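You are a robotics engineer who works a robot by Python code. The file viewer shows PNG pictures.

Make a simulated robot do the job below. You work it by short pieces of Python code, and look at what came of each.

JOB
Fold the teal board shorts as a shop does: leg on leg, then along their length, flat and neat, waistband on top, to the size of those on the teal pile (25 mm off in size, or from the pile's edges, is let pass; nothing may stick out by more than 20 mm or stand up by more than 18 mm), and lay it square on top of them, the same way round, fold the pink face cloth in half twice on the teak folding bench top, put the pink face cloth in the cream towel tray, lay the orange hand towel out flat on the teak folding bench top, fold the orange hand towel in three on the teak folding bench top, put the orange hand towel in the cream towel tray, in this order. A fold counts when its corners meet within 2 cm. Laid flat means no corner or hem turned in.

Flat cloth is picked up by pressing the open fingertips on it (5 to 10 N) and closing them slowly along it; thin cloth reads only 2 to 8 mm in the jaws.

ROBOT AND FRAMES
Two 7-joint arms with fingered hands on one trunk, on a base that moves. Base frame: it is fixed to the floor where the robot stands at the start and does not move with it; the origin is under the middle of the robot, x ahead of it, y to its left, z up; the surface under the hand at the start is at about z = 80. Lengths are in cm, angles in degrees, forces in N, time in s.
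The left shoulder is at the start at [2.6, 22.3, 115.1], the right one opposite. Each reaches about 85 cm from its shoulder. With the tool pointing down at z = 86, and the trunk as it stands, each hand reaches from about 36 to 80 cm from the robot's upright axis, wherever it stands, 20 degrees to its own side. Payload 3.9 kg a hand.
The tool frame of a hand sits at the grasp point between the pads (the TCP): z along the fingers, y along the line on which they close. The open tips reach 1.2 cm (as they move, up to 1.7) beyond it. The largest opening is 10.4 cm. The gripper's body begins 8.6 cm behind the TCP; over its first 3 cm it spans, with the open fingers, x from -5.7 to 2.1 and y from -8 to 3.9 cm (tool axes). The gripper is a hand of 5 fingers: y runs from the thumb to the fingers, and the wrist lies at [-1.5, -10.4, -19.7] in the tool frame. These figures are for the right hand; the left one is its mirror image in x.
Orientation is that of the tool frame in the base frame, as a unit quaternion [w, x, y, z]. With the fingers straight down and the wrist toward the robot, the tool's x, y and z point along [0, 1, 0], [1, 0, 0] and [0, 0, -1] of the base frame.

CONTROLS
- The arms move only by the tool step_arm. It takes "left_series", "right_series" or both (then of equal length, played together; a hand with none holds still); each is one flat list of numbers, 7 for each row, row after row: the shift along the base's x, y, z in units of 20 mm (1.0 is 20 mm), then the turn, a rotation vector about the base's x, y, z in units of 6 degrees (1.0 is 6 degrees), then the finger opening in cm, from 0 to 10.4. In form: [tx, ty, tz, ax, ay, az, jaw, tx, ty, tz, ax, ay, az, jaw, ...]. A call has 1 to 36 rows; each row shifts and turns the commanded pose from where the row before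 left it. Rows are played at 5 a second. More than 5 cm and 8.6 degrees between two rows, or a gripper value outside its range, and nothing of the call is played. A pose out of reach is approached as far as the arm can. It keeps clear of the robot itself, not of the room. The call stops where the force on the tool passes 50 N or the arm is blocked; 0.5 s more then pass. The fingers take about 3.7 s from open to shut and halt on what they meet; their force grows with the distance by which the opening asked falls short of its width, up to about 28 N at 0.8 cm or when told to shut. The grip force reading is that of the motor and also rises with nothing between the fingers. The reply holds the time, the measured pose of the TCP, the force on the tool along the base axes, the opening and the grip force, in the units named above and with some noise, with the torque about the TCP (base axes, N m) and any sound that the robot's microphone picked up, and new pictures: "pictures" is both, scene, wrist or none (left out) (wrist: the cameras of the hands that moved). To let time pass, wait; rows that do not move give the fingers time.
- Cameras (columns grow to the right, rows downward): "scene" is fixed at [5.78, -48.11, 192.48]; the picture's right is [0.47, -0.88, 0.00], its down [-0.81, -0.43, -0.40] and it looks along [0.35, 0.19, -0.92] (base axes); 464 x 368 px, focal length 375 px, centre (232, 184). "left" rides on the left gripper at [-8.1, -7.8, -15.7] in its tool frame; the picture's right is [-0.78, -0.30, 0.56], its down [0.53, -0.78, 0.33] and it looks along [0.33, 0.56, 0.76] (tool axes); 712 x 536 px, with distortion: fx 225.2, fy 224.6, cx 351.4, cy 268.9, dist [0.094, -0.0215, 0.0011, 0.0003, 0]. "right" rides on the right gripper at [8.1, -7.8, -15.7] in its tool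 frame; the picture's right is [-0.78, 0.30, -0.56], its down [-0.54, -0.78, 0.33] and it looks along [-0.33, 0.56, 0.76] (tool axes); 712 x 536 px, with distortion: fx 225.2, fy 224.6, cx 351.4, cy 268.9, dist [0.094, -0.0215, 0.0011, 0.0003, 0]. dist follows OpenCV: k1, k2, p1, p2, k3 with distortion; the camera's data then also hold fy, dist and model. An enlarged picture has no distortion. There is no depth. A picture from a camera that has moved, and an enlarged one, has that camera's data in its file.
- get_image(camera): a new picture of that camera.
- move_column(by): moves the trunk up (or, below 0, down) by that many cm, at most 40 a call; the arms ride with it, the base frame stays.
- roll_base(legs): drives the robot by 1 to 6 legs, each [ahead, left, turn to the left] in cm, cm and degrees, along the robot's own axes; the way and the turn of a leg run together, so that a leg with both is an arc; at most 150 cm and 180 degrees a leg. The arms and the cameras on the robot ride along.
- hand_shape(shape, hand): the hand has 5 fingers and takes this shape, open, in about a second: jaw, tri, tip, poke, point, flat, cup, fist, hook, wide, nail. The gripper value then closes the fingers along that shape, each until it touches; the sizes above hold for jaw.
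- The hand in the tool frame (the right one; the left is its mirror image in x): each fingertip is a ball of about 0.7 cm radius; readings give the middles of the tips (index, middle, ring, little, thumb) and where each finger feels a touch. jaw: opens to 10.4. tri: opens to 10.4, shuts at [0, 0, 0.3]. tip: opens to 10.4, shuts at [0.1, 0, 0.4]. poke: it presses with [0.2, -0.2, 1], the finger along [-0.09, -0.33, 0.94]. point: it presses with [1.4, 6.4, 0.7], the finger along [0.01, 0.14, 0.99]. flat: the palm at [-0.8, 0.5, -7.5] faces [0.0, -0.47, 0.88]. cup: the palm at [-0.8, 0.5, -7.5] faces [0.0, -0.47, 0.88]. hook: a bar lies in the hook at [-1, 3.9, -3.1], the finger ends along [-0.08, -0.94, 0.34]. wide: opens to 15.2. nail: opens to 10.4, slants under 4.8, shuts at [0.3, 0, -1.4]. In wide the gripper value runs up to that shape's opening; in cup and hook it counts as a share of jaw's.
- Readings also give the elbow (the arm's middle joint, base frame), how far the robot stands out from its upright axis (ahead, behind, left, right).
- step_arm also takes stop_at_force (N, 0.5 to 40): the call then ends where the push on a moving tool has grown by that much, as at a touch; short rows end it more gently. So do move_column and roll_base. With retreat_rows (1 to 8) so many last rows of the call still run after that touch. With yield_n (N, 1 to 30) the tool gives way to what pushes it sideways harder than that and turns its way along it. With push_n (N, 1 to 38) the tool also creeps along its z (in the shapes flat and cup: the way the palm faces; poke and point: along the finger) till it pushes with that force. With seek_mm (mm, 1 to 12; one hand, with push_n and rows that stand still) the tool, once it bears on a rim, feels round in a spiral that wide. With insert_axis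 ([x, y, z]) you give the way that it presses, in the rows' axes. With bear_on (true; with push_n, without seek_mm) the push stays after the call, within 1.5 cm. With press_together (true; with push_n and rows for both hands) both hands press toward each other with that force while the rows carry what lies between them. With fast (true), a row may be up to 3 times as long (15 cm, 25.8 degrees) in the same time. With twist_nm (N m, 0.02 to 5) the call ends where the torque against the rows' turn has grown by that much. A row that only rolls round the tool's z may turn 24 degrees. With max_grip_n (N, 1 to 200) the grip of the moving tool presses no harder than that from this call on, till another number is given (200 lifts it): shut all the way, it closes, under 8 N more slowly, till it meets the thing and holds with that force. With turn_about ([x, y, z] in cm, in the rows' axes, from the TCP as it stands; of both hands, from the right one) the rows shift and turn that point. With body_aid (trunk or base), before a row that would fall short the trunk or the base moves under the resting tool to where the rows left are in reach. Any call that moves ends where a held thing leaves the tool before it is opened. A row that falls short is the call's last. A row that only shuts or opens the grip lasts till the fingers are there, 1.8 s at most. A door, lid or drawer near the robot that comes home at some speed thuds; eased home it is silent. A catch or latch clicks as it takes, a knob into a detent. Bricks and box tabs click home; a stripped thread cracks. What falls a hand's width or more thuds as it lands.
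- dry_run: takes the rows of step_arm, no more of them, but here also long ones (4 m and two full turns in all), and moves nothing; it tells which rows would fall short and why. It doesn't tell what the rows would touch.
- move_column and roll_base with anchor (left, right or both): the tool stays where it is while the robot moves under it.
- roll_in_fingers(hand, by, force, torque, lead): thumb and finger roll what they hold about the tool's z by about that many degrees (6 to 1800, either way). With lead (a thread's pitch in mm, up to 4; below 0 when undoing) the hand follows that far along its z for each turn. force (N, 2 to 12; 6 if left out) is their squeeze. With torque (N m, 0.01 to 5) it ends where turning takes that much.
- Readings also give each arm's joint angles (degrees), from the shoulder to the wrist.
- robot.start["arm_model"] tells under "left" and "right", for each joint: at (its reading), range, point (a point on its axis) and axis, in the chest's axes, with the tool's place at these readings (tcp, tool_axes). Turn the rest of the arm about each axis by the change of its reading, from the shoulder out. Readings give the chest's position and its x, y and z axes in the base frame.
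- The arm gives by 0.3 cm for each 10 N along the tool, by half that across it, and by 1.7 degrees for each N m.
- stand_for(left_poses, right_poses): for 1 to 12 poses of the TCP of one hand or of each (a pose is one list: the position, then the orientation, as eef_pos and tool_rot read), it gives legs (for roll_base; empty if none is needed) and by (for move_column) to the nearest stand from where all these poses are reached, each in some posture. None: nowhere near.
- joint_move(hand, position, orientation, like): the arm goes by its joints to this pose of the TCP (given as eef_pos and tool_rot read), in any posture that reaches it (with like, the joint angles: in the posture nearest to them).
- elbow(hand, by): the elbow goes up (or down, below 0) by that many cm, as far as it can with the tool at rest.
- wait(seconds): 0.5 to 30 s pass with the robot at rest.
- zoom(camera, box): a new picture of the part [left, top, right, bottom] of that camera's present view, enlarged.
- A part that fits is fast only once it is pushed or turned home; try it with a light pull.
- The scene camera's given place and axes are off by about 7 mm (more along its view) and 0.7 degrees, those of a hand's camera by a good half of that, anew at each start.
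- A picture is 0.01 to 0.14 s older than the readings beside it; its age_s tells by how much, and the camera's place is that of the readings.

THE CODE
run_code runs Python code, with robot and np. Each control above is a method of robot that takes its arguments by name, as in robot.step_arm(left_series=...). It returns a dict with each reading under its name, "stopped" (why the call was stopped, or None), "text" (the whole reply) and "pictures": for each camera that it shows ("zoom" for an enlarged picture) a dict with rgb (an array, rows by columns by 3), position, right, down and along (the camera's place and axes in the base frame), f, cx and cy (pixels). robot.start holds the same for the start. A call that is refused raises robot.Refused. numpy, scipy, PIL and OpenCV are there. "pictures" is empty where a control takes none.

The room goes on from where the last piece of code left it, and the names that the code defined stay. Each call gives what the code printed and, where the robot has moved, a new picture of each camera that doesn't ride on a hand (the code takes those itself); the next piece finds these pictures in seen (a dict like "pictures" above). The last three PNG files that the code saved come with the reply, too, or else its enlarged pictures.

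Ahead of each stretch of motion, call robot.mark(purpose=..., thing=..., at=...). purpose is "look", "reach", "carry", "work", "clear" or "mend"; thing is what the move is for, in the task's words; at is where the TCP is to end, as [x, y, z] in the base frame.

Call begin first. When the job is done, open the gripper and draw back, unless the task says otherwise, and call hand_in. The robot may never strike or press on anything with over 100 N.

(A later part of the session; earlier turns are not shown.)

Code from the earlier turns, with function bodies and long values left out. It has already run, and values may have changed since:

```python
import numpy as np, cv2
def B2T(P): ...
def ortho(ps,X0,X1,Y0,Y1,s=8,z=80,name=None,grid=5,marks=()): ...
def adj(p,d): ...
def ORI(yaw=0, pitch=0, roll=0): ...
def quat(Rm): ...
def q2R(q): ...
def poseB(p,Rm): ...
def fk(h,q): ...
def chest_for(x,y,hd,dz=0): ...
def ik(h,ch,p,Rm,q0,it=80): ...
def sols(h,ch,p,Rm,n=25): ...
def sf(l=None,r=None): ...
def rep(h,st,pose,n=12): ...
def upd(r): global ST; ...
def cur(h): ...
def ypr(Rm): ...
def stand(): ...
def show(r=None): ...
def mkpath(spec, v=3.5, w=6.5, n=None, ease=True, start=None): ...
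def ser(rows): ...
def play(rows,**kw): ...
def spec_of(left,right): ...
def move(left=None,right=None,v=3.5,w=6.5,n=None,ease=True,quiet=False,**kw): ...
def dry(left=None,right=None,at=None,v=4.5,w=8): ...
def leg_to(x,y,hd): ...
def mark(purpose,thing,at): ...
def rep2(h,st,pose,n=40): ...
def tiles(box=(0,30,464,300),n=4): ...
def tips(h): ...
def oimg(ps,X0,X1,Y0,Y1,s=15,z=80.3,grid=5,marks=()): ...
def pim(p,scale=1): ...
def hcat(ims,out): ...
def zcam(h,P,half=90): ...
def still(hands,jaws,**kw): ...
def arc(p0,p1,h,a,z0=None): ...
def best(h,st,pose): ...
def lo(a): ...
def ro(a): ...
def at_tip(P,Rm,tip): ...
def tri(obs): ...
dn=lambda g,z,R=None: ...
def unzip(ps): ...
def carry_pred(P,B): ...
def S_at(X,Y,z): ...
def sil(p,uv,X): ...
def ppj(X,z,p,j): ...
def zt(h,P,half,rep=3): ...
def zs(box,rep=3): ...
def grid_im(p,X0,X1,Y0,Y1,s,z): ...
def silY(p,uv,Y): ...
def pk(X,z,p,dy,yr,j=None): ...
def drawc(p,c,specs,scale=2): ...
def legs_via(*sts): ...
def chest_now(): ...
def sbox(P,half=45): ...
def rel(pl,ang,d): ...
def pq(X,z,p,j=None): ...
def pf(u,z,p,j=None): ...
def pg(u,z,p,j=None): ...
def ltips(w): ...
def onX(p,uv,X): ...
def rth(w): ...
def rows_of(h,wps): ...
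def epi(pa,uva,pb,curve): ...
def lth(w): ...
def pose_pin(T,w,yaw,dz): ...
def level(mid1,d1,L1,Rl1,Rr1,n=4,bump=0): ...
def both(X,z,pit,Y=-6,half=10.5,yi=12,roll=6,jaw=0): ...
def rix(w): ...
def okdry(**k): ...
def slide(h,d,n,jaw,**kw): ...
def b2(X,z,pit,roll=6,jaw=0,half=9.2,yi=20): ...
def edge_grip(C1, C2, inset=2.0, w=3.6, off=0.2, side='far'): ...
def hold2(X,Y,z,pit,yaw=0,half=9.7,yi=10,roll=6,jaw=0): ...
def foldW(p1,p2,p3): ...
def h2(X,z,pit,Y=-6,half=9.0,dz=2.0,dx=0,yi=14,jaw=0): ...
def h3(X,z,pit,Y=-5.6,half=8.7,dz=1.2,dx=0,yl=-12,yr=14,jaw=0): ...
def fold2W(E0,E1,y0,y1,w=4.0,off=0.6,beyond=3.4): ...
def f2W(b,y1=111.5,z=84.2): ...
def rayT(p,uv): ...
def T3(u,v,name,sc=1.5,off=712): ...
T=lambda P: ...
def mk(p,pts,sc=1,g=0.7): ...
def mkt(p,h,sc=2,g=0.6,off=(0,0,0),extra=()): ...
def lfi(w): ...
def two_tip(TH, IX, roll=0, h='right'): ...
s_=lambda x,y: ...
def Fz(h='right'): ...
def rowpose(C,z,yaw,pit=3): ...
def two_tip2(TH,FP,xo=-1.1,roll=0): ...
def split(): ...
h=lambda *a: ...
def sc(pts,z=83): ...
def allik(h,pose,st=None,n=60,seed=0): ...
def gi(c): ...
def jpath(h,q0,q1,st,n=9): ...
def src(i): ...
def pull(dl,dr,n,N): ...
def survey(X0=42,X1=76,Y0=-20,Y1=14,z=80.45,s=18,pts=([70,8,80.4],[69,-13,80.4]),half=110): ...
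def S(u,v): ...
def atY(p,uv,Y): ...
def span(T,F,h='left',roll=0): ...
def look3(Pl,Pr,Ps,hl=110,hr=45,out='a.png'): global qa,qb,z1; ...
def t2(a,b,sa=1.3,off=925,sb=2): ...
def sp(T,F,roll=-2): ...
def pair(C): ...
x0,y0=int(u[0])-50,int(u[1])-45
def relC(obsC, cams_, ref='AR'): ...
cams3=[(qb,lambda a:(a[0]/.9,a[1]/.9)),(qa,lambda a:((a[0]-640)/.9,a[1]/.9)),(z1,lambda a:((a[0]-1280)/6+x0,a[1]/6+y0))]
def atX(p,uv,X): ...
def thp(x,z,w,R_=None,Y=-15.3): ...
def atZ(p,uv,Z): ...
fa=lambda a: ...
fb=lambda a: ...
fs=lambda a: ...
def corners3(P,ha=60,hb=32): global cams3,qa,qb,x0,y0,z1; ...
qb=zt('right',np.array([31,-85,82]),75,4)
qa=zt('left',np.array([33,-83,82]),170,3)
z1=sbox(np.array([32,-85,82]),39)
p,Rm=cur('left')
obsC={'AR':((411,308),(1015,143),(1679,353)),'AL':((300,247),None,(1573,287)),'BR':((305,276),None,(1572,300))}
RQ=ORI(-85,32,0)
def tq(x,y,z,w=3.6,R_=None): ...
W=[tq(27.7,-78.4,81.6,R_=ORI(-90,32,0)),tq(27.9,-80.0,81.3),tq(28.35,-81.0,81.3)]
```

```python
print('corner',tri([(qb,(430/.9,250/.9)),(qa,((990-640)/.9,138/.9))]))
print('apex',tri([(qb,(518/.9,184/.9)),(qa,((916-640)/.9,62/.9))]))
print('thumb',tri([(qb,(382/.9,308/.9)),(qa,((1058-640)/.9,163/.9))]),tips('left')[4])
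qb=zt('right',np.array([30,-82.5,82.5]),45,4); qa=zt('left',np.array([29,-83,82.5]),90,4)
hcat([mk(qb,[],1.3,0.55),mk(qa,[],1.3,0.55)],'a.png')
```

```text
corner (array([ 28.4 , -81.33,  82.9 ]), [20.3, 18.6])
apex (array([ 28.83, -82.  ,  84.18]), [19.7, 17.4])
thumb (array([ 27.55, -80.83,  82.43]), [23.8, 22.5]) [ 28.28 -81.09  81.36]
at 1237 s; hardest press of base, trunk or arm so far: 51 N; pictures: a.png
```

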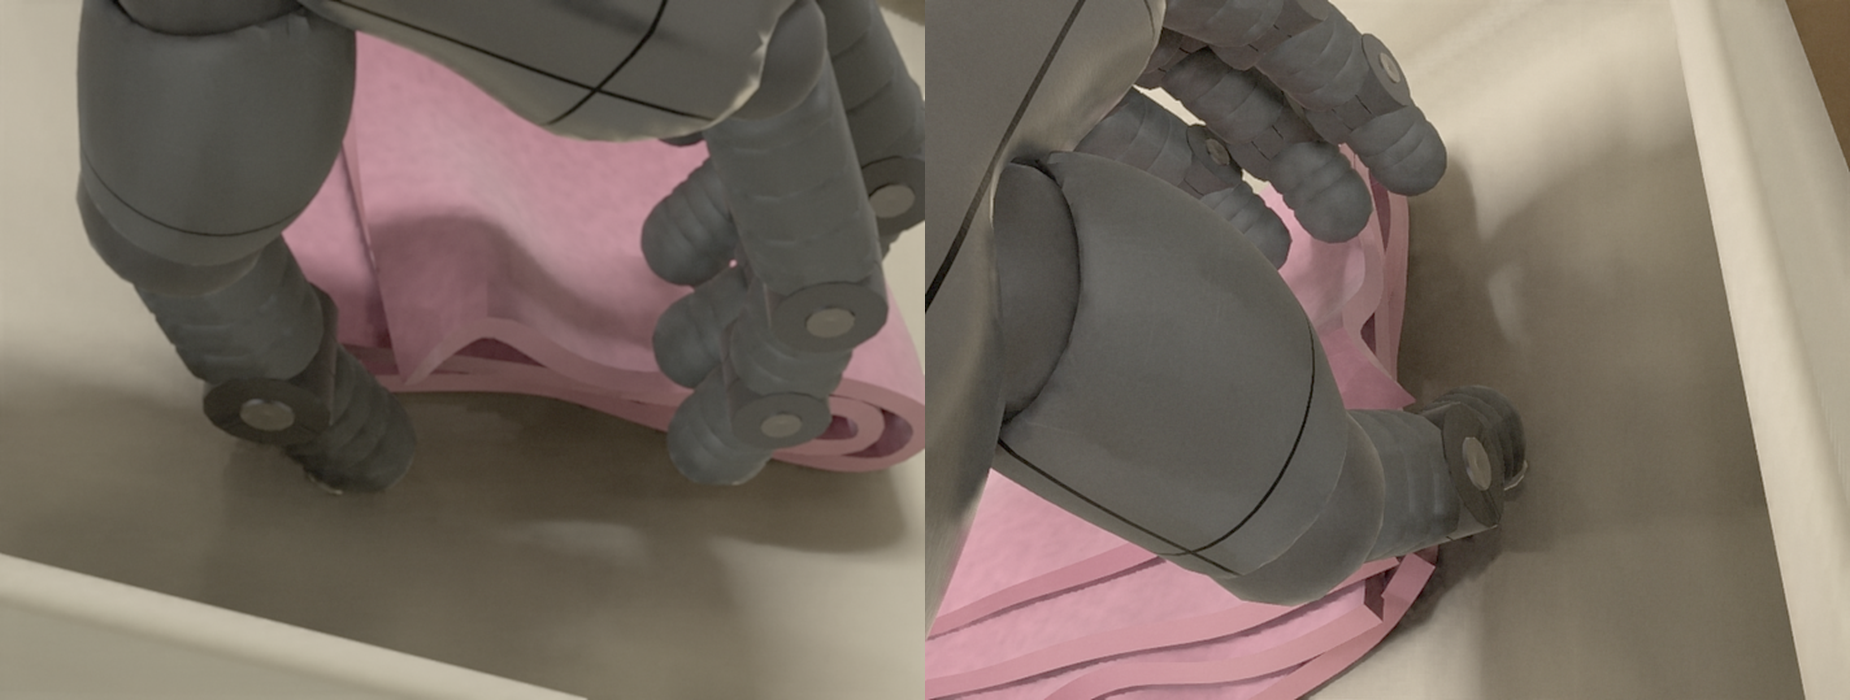

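```python
def spn(T,F,roll=0):
    p,Rm,w=span(T,F,roll=roll); return (p+Rm@np.array([0,0,-0.07]),Rm,w)
W=[tq(28.1,-80.0,82.2,R_=ORI(-86,28,0)),spn((28.9,-78.9,83.6),(29.3,-83.7,84.8)),spn((29.9,-79.0,82.95),(30.2,-83.7,83.0))]
print([(w[0].round(1),ypr(w[1]).round(0),round(w[2],1)) for w in W])
if okdry(left=W):
    r=move(left=W,v=0.8,w=4.5); print(tips('left').round(2))
    qb=zt('right',np.array([30,-82,82.5]),45,4); qa=zt('left',np.array([29.5,-82,82.5]),90,4)
    hcat([mk(qb,[],1.3,0.55),mk(qa,[],1.3,0.55)],'a.png')
```

```text
[(array([ 28.2, -82.1,  83.8]), array([-86.,  28.,   0.]), 3.6), (array([ 29.1, -81.2,  84.6]), array([-85.,  15.,   0.]), np.float64(3.5)), (array([ 30.1, -81.4,  83.4]), array([-86.,   2.,   0.]), np.float64(3.2))]
stopped: None
t 1239.0 stand [  0.67 -35.46 -38.2 ] chest z 117.73
left [ 30.04 -81.33  83.3 ] ypr [-86.2   2.    0.1] w 3.36 gf 0.1 F [-0.6 -0.6 -0.2] elb [ 38. -40. 104.] q [ 68  -2 -82  67  48 -52  26]
right [ 13.59 -81.38  92.  ] ypr [-24.2   7.9   0.3] w 4.06 gf 0.1 F [ 1.1 -0.5 -0.3] elb [-27. -77.  99.] q [ -1  56   1 137  45 -72  26]
[[ 29.65 -83.71  82.89]
 [ 31.28 -83.6   83.  ]
 [ 33.   -83.54  83.41]
 [ 34.48 -83.58  84.59]
 [ 29.9  -78.97  82.88]]
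at 1239 s; hardest press of base, trunk or arm so far: 51 N; pictures: scene, a.png
```

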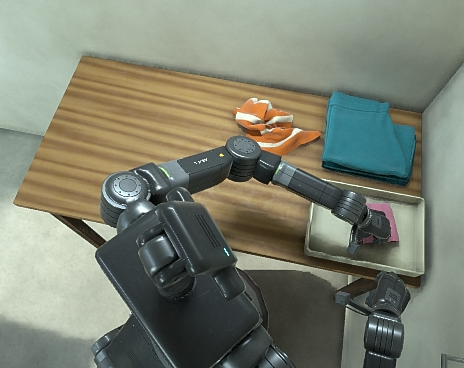

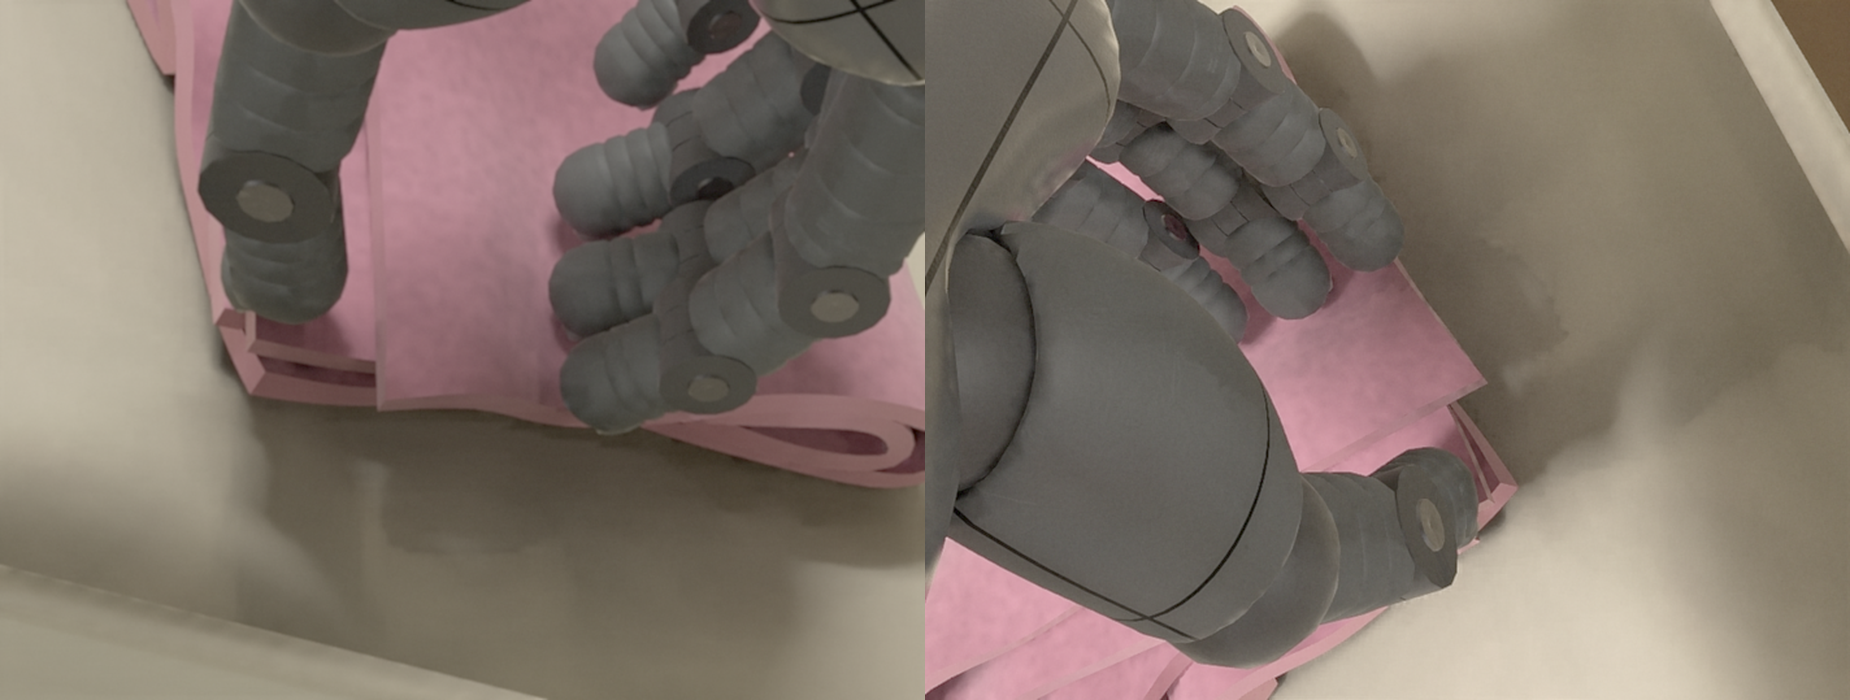

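```python
fb=lambda a:(a[0]/1.3,a[1]/1.3); fa=lambda a:((a[0]-925)/1.3,a[1]/1.3)
ref=tri([(qb,fb((605,380))),(qa,fa((1360,230)))]); print('index',ref,tips('left')[0])
off=tips('left')[0]-ref[0]
print('thumb',tri([(qb,fb((287,268))),(qa,fa((1425,497)))])[0]+off,tips('left')[4])
for n_,b,a in [('AR top',(387,398),(1481,377)),('AR bot',(378,409),(1487,384)),('AL',(257,338),(1492,500)),('BR',(266,365),(1503,483))]:
    P,e=tri([(qb,fb(b)),(qa,fa(a))]); print(n_,(P+off).round(2),e)
```

```text
index (array([ 28.57, -83.2 ,  84.47]), [0.7, 0.6]) [ 29.65 -83.71  82.89]
thumb [ 29.89 -79.34  82.73] [ 29.9  -78.97  82.88]
AR top [ 28.74 -80.85  82.23] [1.1, 1.0]
AR bot [ 28.84 -80.89  81.85] [0.6, 0.6]
AL [ 29.27 -79.21  81.97] [1.6, 1.5]
BR [ 29.17 -79.47  81.65] [2.1, 1.9]
at 1239 s; hardest press of base, trunk or arm so far: 51 N; pictures: none, as the robot has not moved
```

```python
F=(30.2,-83.7,83.02)
W=[spn((29.92,-79.8,82.72),F),spn((30.0,-80.9,82.72),F),spn((30.06,-81.7,82.8),F)]
W[-1]=(W[-1][0],W[-1][1],0.3)
print([(w[0].round(1),ypr(w[1]).round(0),round(w[2],1)) for w in W])
r=move(left=W,n=9,ease=False,max_grip_n=5,quiet=True); r=still(['left'],[0,0]); show(r); print(tips('left').round(2))
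qb=zt('right',np.array([30,-82,82.5]),40,4); qa=zt('left',np.array([29.5,-82,82.5]),80,4)
hcat([mk(qb,[],1.3,0.55),mk(qa,[],1.3,0.55)],'a.png')
```

```text
[(array([ 30.1, -81.8,  83.3]), array([-86.,   6.,   0.]), np.float64(2.4)), (array([ 30.1, -82.3,  83.3]), array([-86.,   8.,  -0.]), np.float64(1.3)), (array([ 30.1, -82.7,  83.3]), array([-86.,   9.,  -0.]), 0.3)]
stopped: None
t 1242.2 stand [  0.67 -35.46 -38.2 ] chest z 117.7
left [ 30.18 -82.68  83.34] ypr [-85.7   8.6   0. ] w 0.86 gf 4.7 F [-0.6 -0.6 -0.1] elb [ 38. -40. 104.] q [ 67  -1 -83  68  42 -45  31]
right [ 13.59 -81.37  92.  ] ypr [-24.2   7.9   0.3] w 4.06 gf 0.0 F [ 1.5 -0.6 -0.5] elb [-27. -77.  99.] q [ -1  56   1 137  45 -72  26]
[[ 29.72 -83.76  83.17]
 [ 31.47 -83.86  83.1 ]
 [ 32.98 -83.24  83.29]
 [ 34.43 -83.09  84.69]
 [ 29.98 -81.99  83.05]]
at 1242 s; hardest press of base, trunk or arm so far: 51 N; pictures: scene, a.png
```

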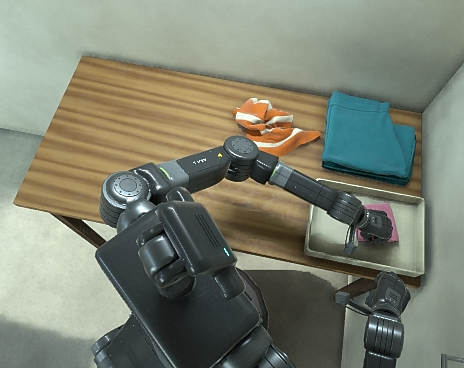

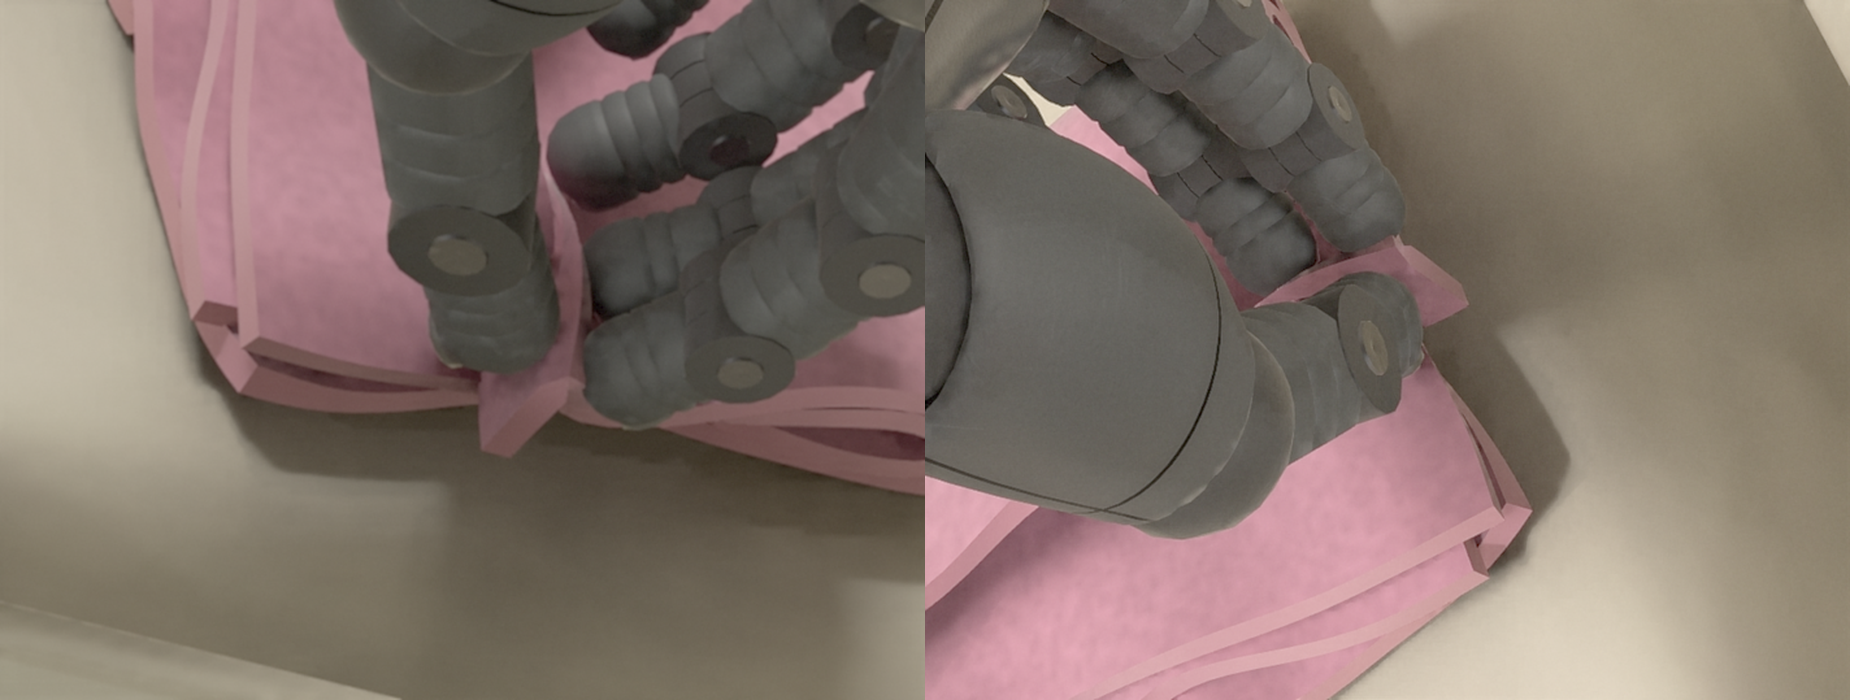

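```python
p,Rm=cur('left')
r=move(left=[(p+[0.1,0.1,1.4],Rm,0),(p+[0.9,1.4,1.3],Rm,0),(p+[1.0,1.7,0.35],Rm,0)],v=0.6); print(tips('left').round(2))
qb=zt('right',np.array([30,-84.5,82.5]),55,4); qa=zt('left',np.array([29.5,-81,82.5]),90,4)
hcat([mk(qb,[],1.3,0.55),mk(qa,[],1.3,0.55)],'a.png')
```

```text
stopped: None
t 1244.7 stand [  0.67 -35.46 -38.2 ] chest z 117.7
left [ 31.17 -81.04  83.64] ypr [-85.9   8.6  -0.1] w 0.83 gf 5.1 F [-0.3 -0.6  0.2] elb [ 39. -38. 104.] q [ 66   2 -83  73  42 -47  31]
right [ 13.58 -81.37  92.  ] ypr [-24.2   7.9   0.3] w 4.06 gf 0.2 F [ 1.5 -0.6  0. ] elb [-27. -77.  99.] q [ -1  56   2 137  45 -72  26]
[[ 30.7  -82.11  83.47]
 [ 32.33 -82.06  83.35]
 [ 34.01 -81.53  83.7 ]
 [ 35.41 -81.42  84.98]
 [ 30.97 -80.34  83.35]]
at 1245 s; hardest press of base, trunk or arm so far: 51 N; pictures: scene, a.png
```

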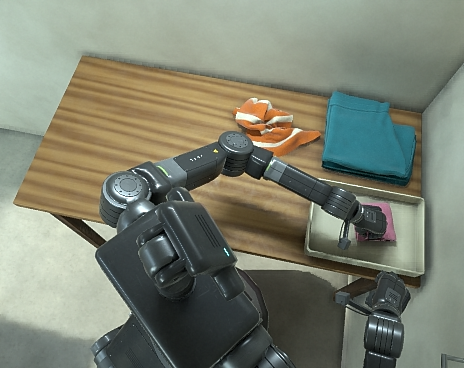

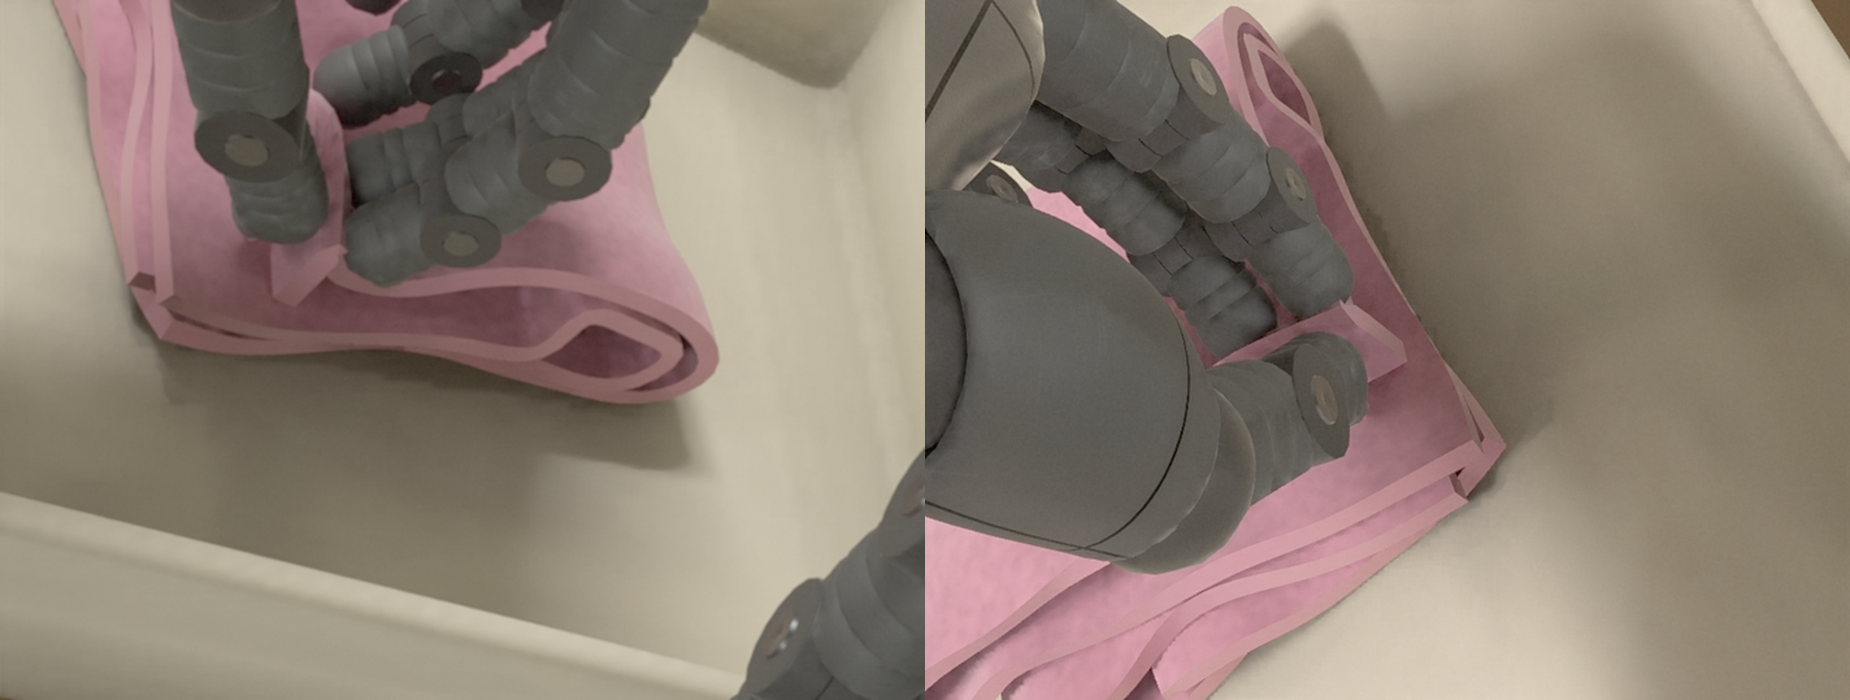

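```python
F=np.array((31.25,-82.05,82.95))
p,Rm=cur('left')
r=move(left=[(p+[0,0,-0.45],Rm,0)],n=2,quiet=True)
W=[spn((31.0,-79.3,82.9),F),spn((30.9,-78.2,83.0),F),spn((30.8,-77.0,83.3),F)]
r=move(left=W,n=9,ease=False,max_grip_n=1,quiet=True); r=still(['left'],[W[-1][2]]); show(r); print(tips('left').round(2))
qb=zt('right',np.array([30,-82,82.5]),45,4); qa=zt('left',np.array([30,-80,82.5]),90,4)
hcat([mk(qb,[],1.3,0.55),mk(qa,[],1.3,0.55)],'a.png')
```

```text
stopped: None
t 1248.4 stand [  0.67 -35.46 -38.2 ] chest z 117.75
left [ 30.97 -79.59  83.56] ypr [-85.3  -2.6  -0. ] w 3.55 gf 0.0 F [-0.2 -0.7  0.1] elb [ 39. -40. 106.] q [ 71  -1 -84  68  53 -56  26]
right [ 13.59 -81.37  92.  ] ypr [-24.2   7.9   0.3] w 4.06 gf 0.1 F [ 1.4 -0.7 -0.2] elb [-27. -76.  99.] q [ -1  56   1 137  45 -72  26]
[[ 30.57 -82.17  83.1 ]
 [ 32.24 -82.06  82.97]
 [ 33.92 -81.85  83.36]
 [ 35.44 -82.05  84.63]
 [ 30.76 -76.99  83.4 ]]
at 1248 s; hardest press of base, trunk or arm so far: 51 N; pictures: scene, a.png
```

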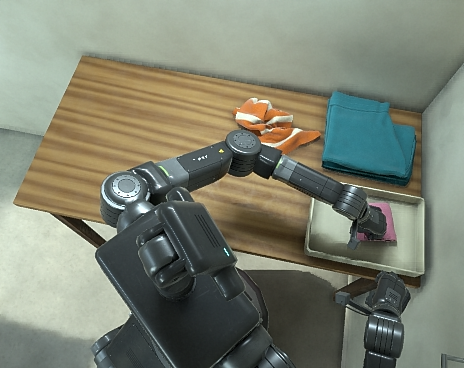

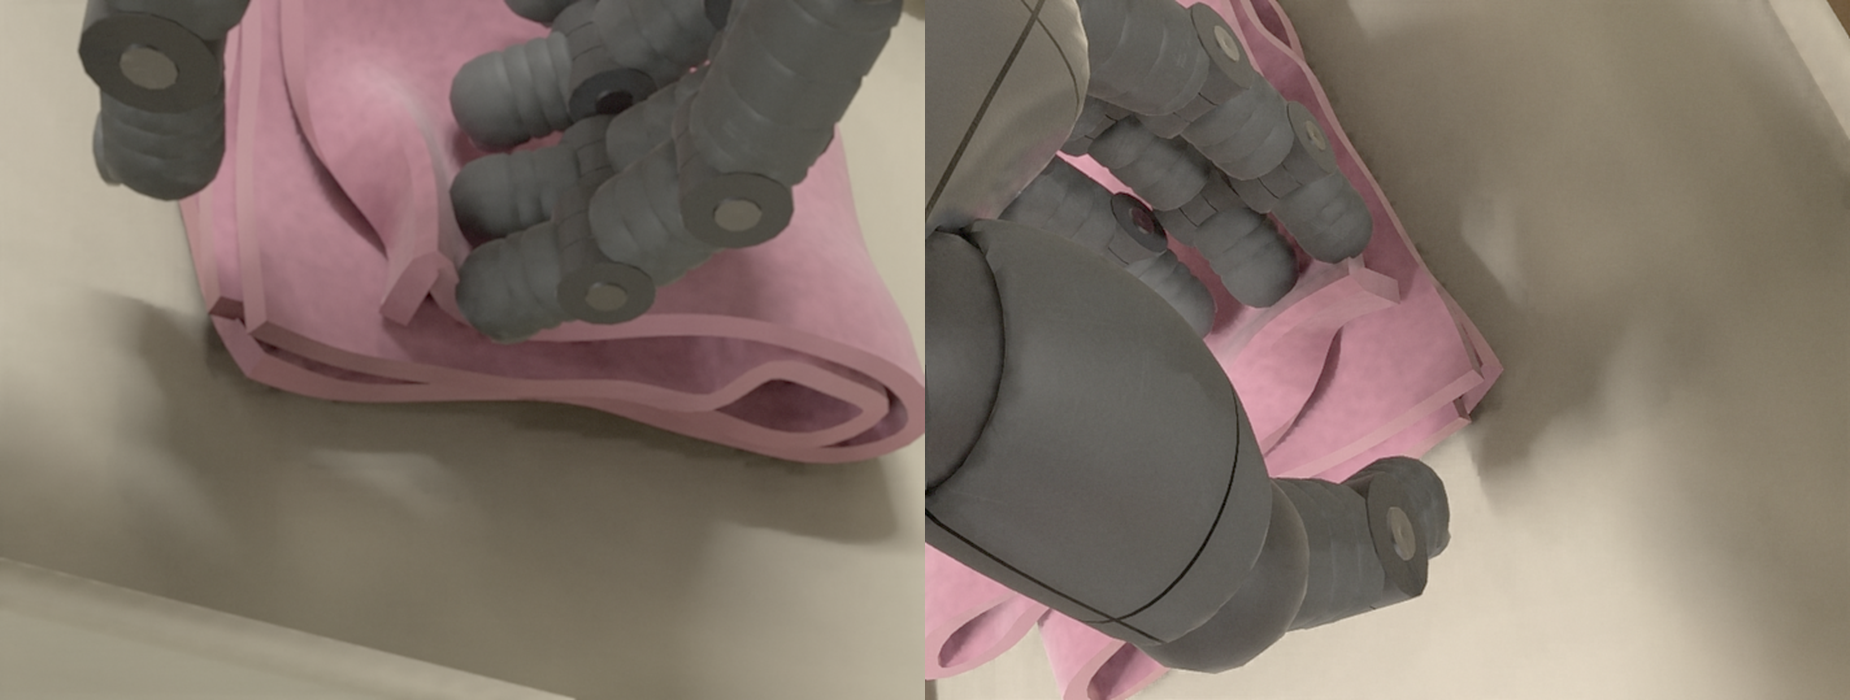

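```python
F=np.array((31.25,-82.05,83.0))
W=[spn((31.0,-78.8,83.1),F),spn((31.05,-80.0,82.95),F)]
W[-1]=(W[-1][0],W[-1][1],0.3)
r=move(left=W,n=7,ease=False,max_grip_n=3,quiet=True); r=still(['left'],[0,0]); print(tips('left').round(2))
p,Rm=cur('left')
r=move(left=[(p+[0,0,1.7],Rm,0)],n=3); print(tips('left').round(2))
qb=zt('right',np.array([30,-82,83]),45,4); qa=zt('left',np.array([30,-80,83.5]),90,4)
hcat([mk(qb,[],1.3,0.55),mk(qa,[],1.3,0.55)],'a.png')
```

```text
[[ 30.74 -81.93  82.91]
 [ 32.44 -81.77  82.97]
 [ 34.   -81.1   83.29]
 [ 35.48 -80.91  84.6 ]
 [ 31.21 -79.96  82.94]]
stopped: None
t 1252.1 stand [  0.67 -35.46 -38.2 ] chest z 117.75
left [ 31.14 -81.02  85.05] ypr [-84.3   3.7   0. ] w 0.32 gf 3.4 F [-0.4 -0.4  0.1] elb [ 39. -40. 105.] q [ 70   0 -83  71  47 -52  30]
right [ 13.59 -81.37  92.  ] ypr [-24.2   7.9   0.3] w 4.06 gf 0.1 F [ 1.3 -0.6 -0.2] elb [-27. -76.  99.] q [ -1  56   1 137  45 -72  26]
[[ 30.63 -81.88  84.65]
 [ 32.34 -81.72  84.71]
 [ 33.92 -80.82  85.04]
 [ 35.38 -80.86  86.34]
 [ 31.11 -79.91  84.69]]
at 1252 s; hardest press of base, trunk or arm so far: 51 N; pictures: scene, a.png
```

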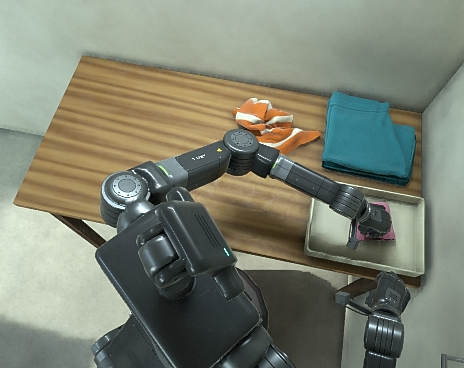

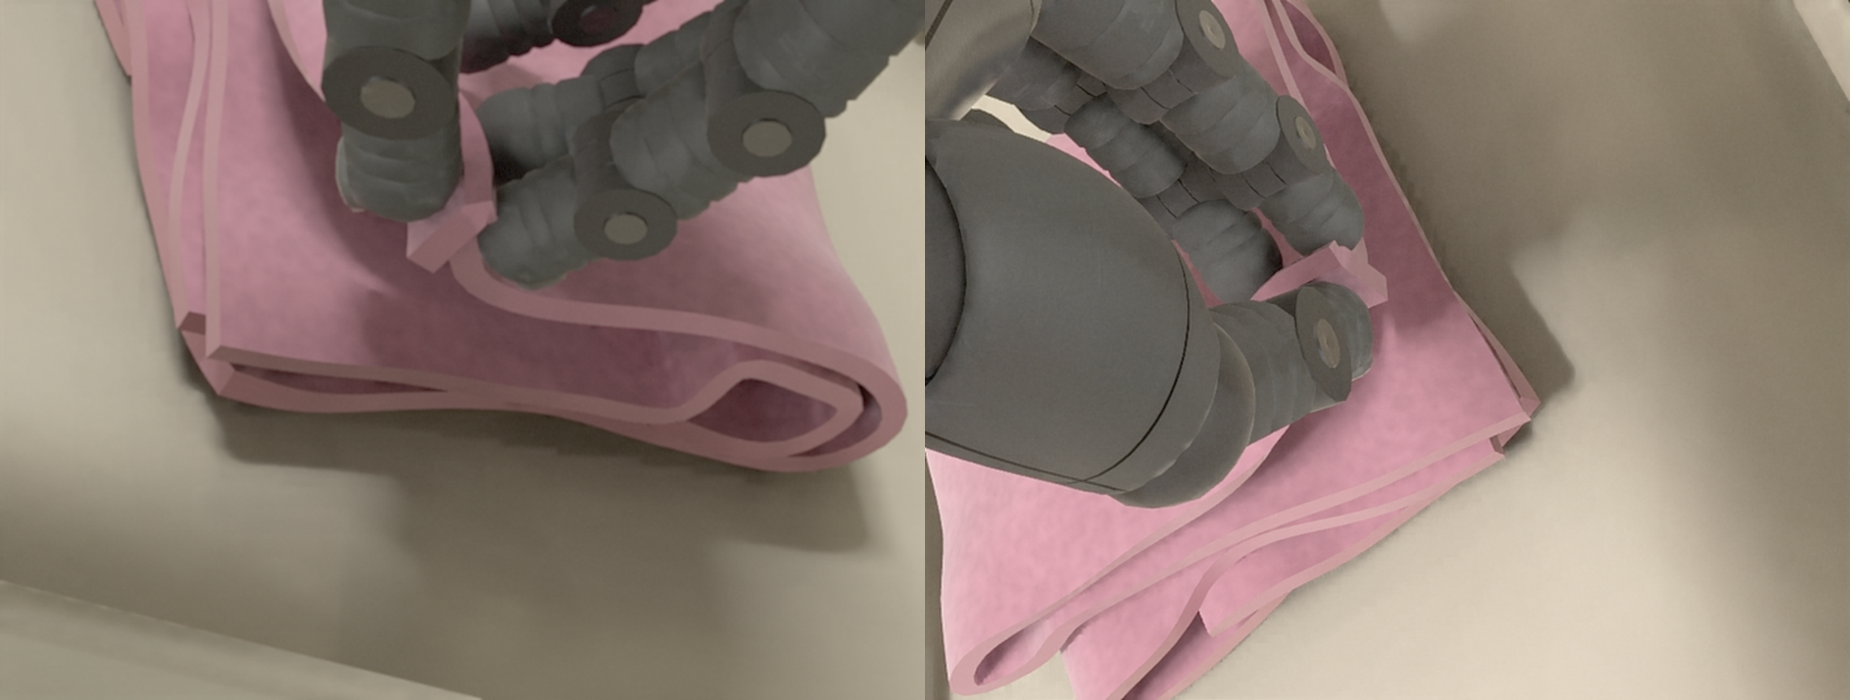

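```python
p,Rm=cur('left')
r=move(left=[(p+[-0.25,-0.1,1.1],Rm,0)],n=2,quiet=True)
p,Rm=cur('left')
r=move(left=[(p+[0,1.2,0.3],Rm,3.2),(p+[0,2.0,1.0],Rm,5.0)],n=4,ease=False,max_grip_n=12,quiet=True); r=still(['left'],[5.0]*2); show(r)
qb=zt('right',np.array([30,-82,82.5]),45,4); qa=zt('left',np.array([30,-80,82.5]),80,4)
hcat([mk(qb,[],1.3,0.55),mk(qa,[],1.3,0.55)],'a.png')
```

```text
stopped: None
t 1254.7 stand [  0.67 -35.46 -38.2 ] chest z 117.75
left [ 30.98 -79.18  87.1 ] ypr [-84.3   3.8  -0. ] w 4.9 gf 0.0 F [-0.2 -0.8 -0.1] elb [ 40. -38. 106.] q [ 71   4 -82  78  47 -56  33]
right [ 13.59 -81.37  92.  ] ypr [-24.2   7.9   0.3] w 4.06 gf 0.1 F [ 1.5 -0.4 -0.3] elb [-27. -76.  99.] q [ -1  56   1 137  45 -72  26]
at 1255 s; hardest press of base, trunk or arm so far: 51 N; pictures: scene, a.png
```

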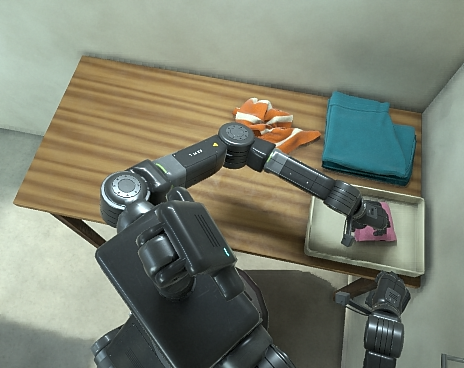

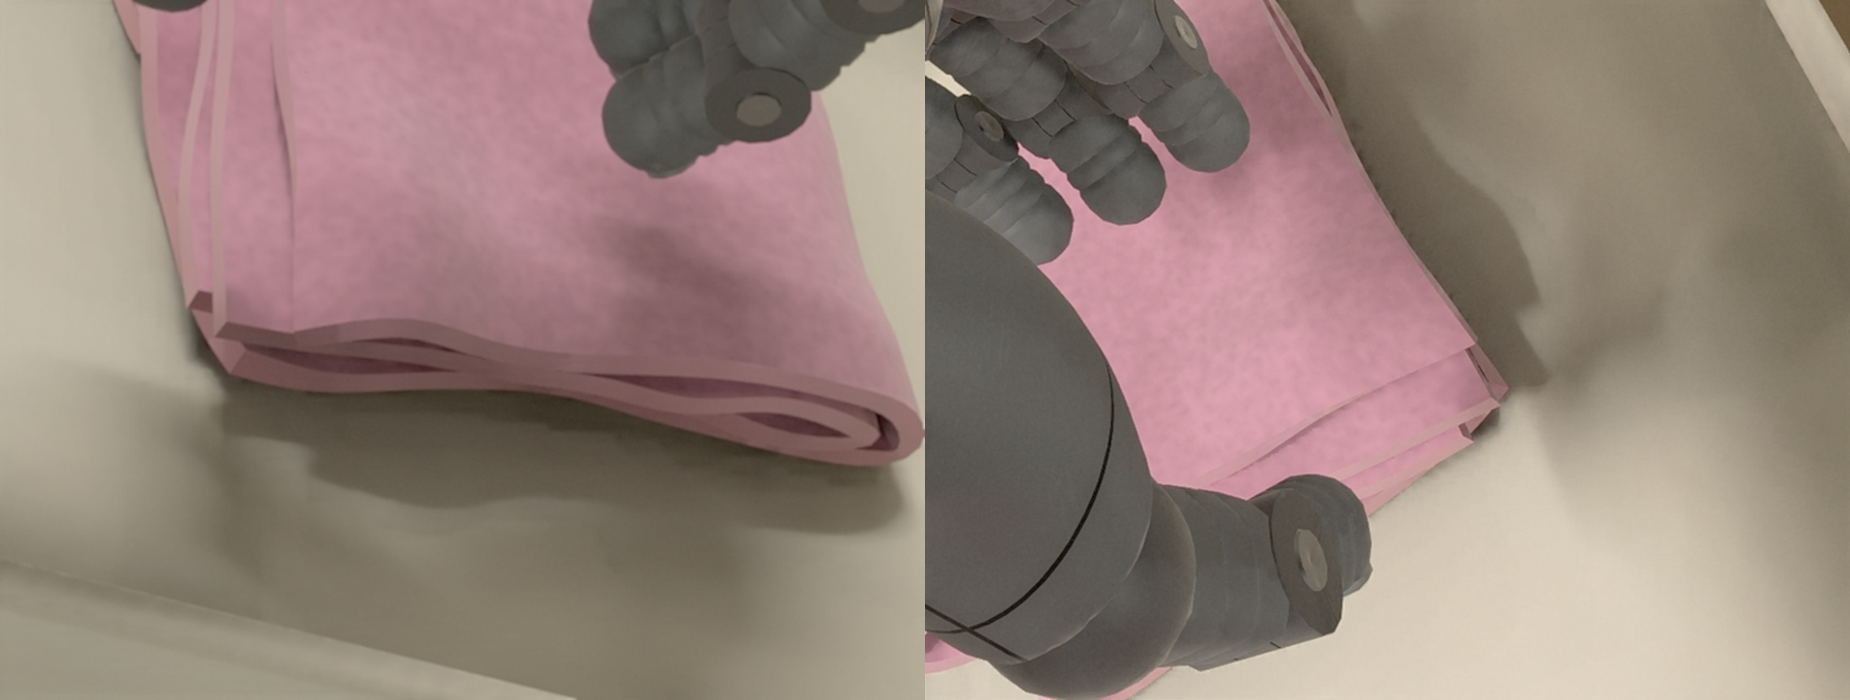

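```python
C=relC({'AR':((294,328),(1472,341)),'AL':((227,322),(1490,395)),'BL':((208,291),(1462,428)),'BR':((243,346),(1497,379))},[(qb,fb),(qa,fa)])
```

```text
AR [ 28.34 -79.11  83.73] [0.1, 0.0]
AL [ 28.49 -78.39  83.27] [0.3, 0.2]
BL [ 29.22 -78.23  82.91] [1.5, 1.2]
BR [ 28.38 -78.68  83.04] [1.0, 0.8]
AR AL 0.86 0.73
AR BL 1.49 1.24
AR BR 0.81 0.43
AL BL 0.83 0.74
AL BR 0.39 0.31
BL BR 0.96 0.95
at 1255 s; hardest press of base, trunk or arm so far: 51 N; pictures: none, as the robot has not moved
```

```python
def R2T(a,l,z,st=None):
    st=stand() if st is None else st; h=np.radians(st[2])
    return np.array([st[0]+a*np.cos(h)-l*np.sin(h),st[1]+a*np.sin(h)+l*np.cos(h),z])
hd=stand()[2]
mark('clear','pink face cloth',R2T(43,13,96))
p,Rm=cur('left')
L1=[(p+[1,1,7],ORI(-80,14,0),4.8),(R2T(50,-3,97),ORI(-62,22,0),4.5),(R2T(44,14,96),ORI(hd-8,22,0),4.2)]
R1=[(R2T(39,-27,93.5),ORI(hd+14,10,0),4.2),(R2T(43,-24,95),ORI(hd+14,16,0),4.2),(R2T(47,-19,96),ORI(hd+14,22,0),4.2)]
if okdry(left=L1,right=R1):
    r=move(left=L1,right=R1,v=2.6,w=7)
```

```text
stopped: None
t 1259.1 stand [  0.67 -35.46 -38.2 ] chest z 117.65
left [ 43.9  -51.62  95.98] ypr [-46.3  21.7  -0. ] w 4.29 gf 0.0 F [-0.3 -0.4 -0.3] elb [ 46. -11. 107.] q [ 60  53 -72 138  15 -80  74]
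right [ 25.81 -79.35  96.  ] ypr [-24.1  21.9   0. ] w 4.16 gf 0.1 F [ 1.5 -0.2 -0.6] elb [-16. -77.  94.] q [ 22  39 -19 132  25 -74  29]
at 1259 s; hardest press of base, trunk or arm so far: 51 N; pictures: scene
```

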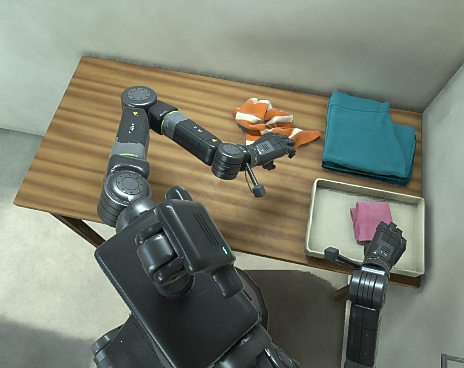

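```python
tw0=zt('left',np.array([63,-49,82]),170,3)
mark('reach','orange hand towel',(52,-42,84))
st3=(3,-38,12)
r=upd(robot.roll_base(legs=[leg_to(*st3)])); show(r)
twS=sbox(np.array([63,-49,82]),52); twR=zt('right',np.array([63,-49,82]),170,3); twL=zt('left',np.array([63,-49,82]),130,3)
hcat([mk(tw0,[],0.9,0.7),mk(twL,[],0.9,0.7),mk(twR,[],0.9,0.7)],'a.png')
hcat([mk(twS,[],2),oimg([twS],46,80,-69,-29,s=22,z=81)],'b.png')
```

```text
stopped: None
t 1261.7 stand [  2.93 -38.17  11.9 ] chest z 117.65
left [ 43.12 -15.28  95.98] ypr [ 3.9 21.8  0. ] w 4.29 gf 0.1 F [ 0.  -0.3 -0.5] elb [ 13.  12. 107.] q [ 60  52 -72 138  15 -80  74]
right [ 52.88 -46.88  96.02] ypr [26.2 21.9 -0. ] w 4.16 gf 0.1 F [ 1.3  0.6 -0.5] elb [ 24. -77.  94.] q [ 22  39 -19 132  25 -74  29]
at 1262 s; hardest press of base, trunk or arm so far: 51 N; pictures: scene, a.png, b.png
```

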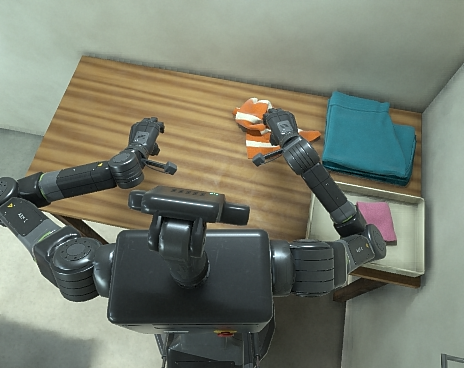

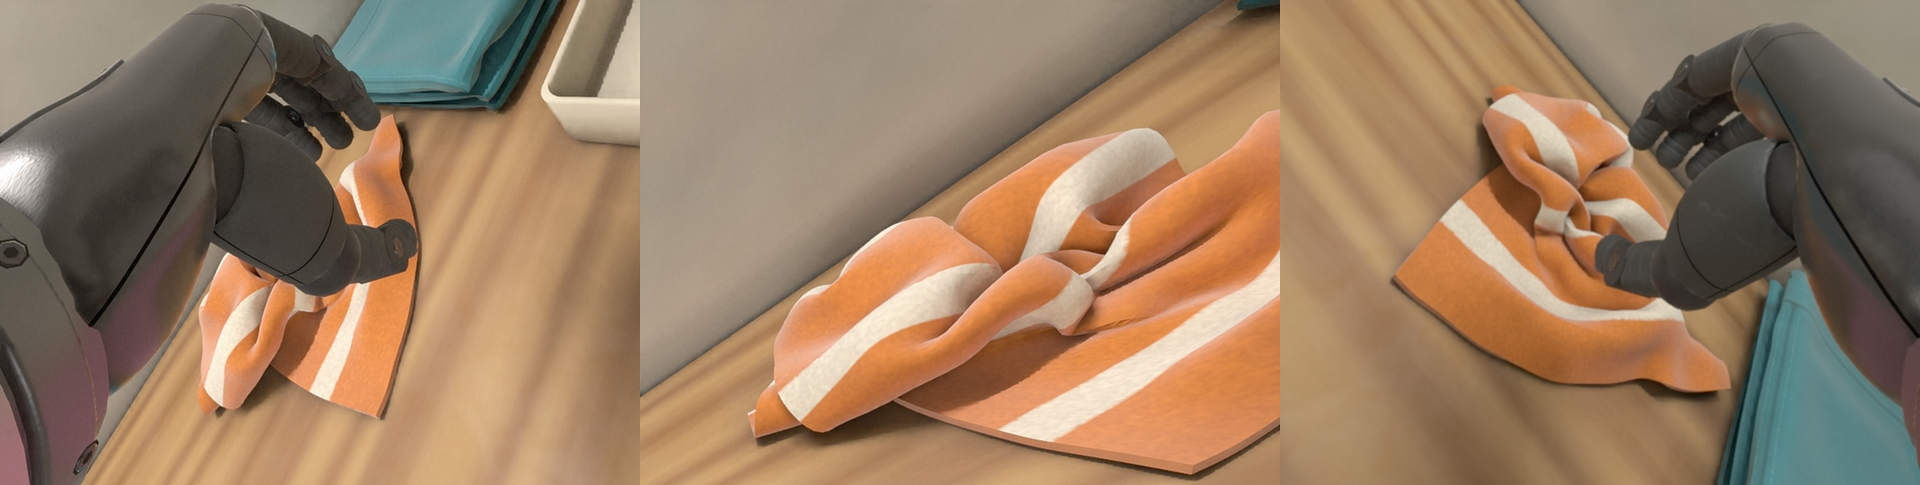

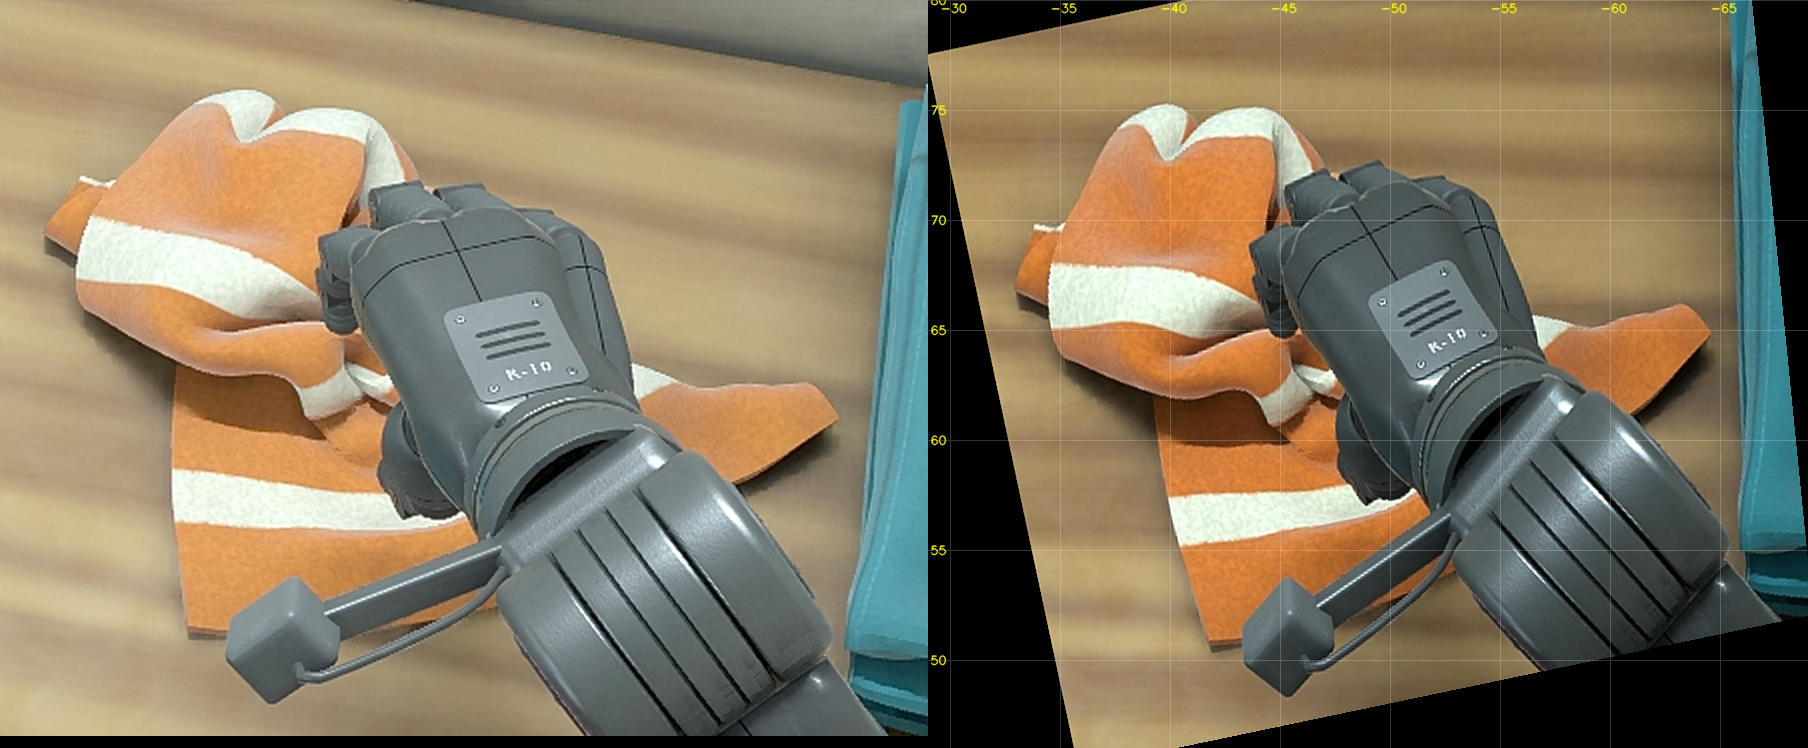

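```python
mark('reach','orange hand towel: near corner of the free short edge',(54.8,-43.1,81.8))
RL=ORI(14,0,0); wj=3.6
gL=at_tip([52.5,-43.7,81.3],RL,lth(wj)); print(gL[0])
L1=[((48,-26,94),ORI(8,14,0),4),((53.8,-41,88),ORI(13,3,0),wj),(gL[0]+[0,0,1.6],RL,wj)]
R1=[((55,-56,98),ORI(22,16,0),4),((57,-66,98),ORI(18,10,0),3.8),((57,-67,98),ORI(18,10,0),3.8)]
if okdry(left=L1,right=R1):
    r=move(left=L1,right=R1,v=2.6,w=7,max_grip_n=12); print(tips('left').round(2))
    qa=zt('left',np.array([55,-44,81]),150,2); qb=zt('right',np.array([61,-53,81]),170,3); twS=sbox(np.array([63,-49,82]),52)
    hcat([mk(qa,[],1,0.7),mk(qb,[],1,0.7),mkt(twS,'left',1)],'a.png')
```

```text
[ 55.01 -43.07  81.58]
stopped: None
t 1265.9 stand [  2.93 -38.17  11.9 ] chest z 117.7
left [ 55.   -43.1   83.21] ypr [14.1  0.1  0.1] w 3.74 gf 0.1 F [-0.2 -0.3 -0.3] elb [ 31. -17. 105.] q [ 69  -9 -87  70  29 -83  84]
right [ 56.96 -67.06  98.  ] ypr [17.9 10.   0.3] w 3.94 gf 0.1 F [ 1.1  0.9 -0.8] elb [ 21. -86. 102.] q [ 14  60   6 116  57 -72  15]
[[ 57.66 -42.93  82.82]
 [ 57.22 -41.38  82.83]
 [ 56.87 -39.88  83.23]
 [ 56.69 -38.32  84.43]
 [ 52.46 -43.71  82.95]]
at 1266 s; hardest press of base, trunk or arm so far: 51 N; pictures: scene, a.png
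```

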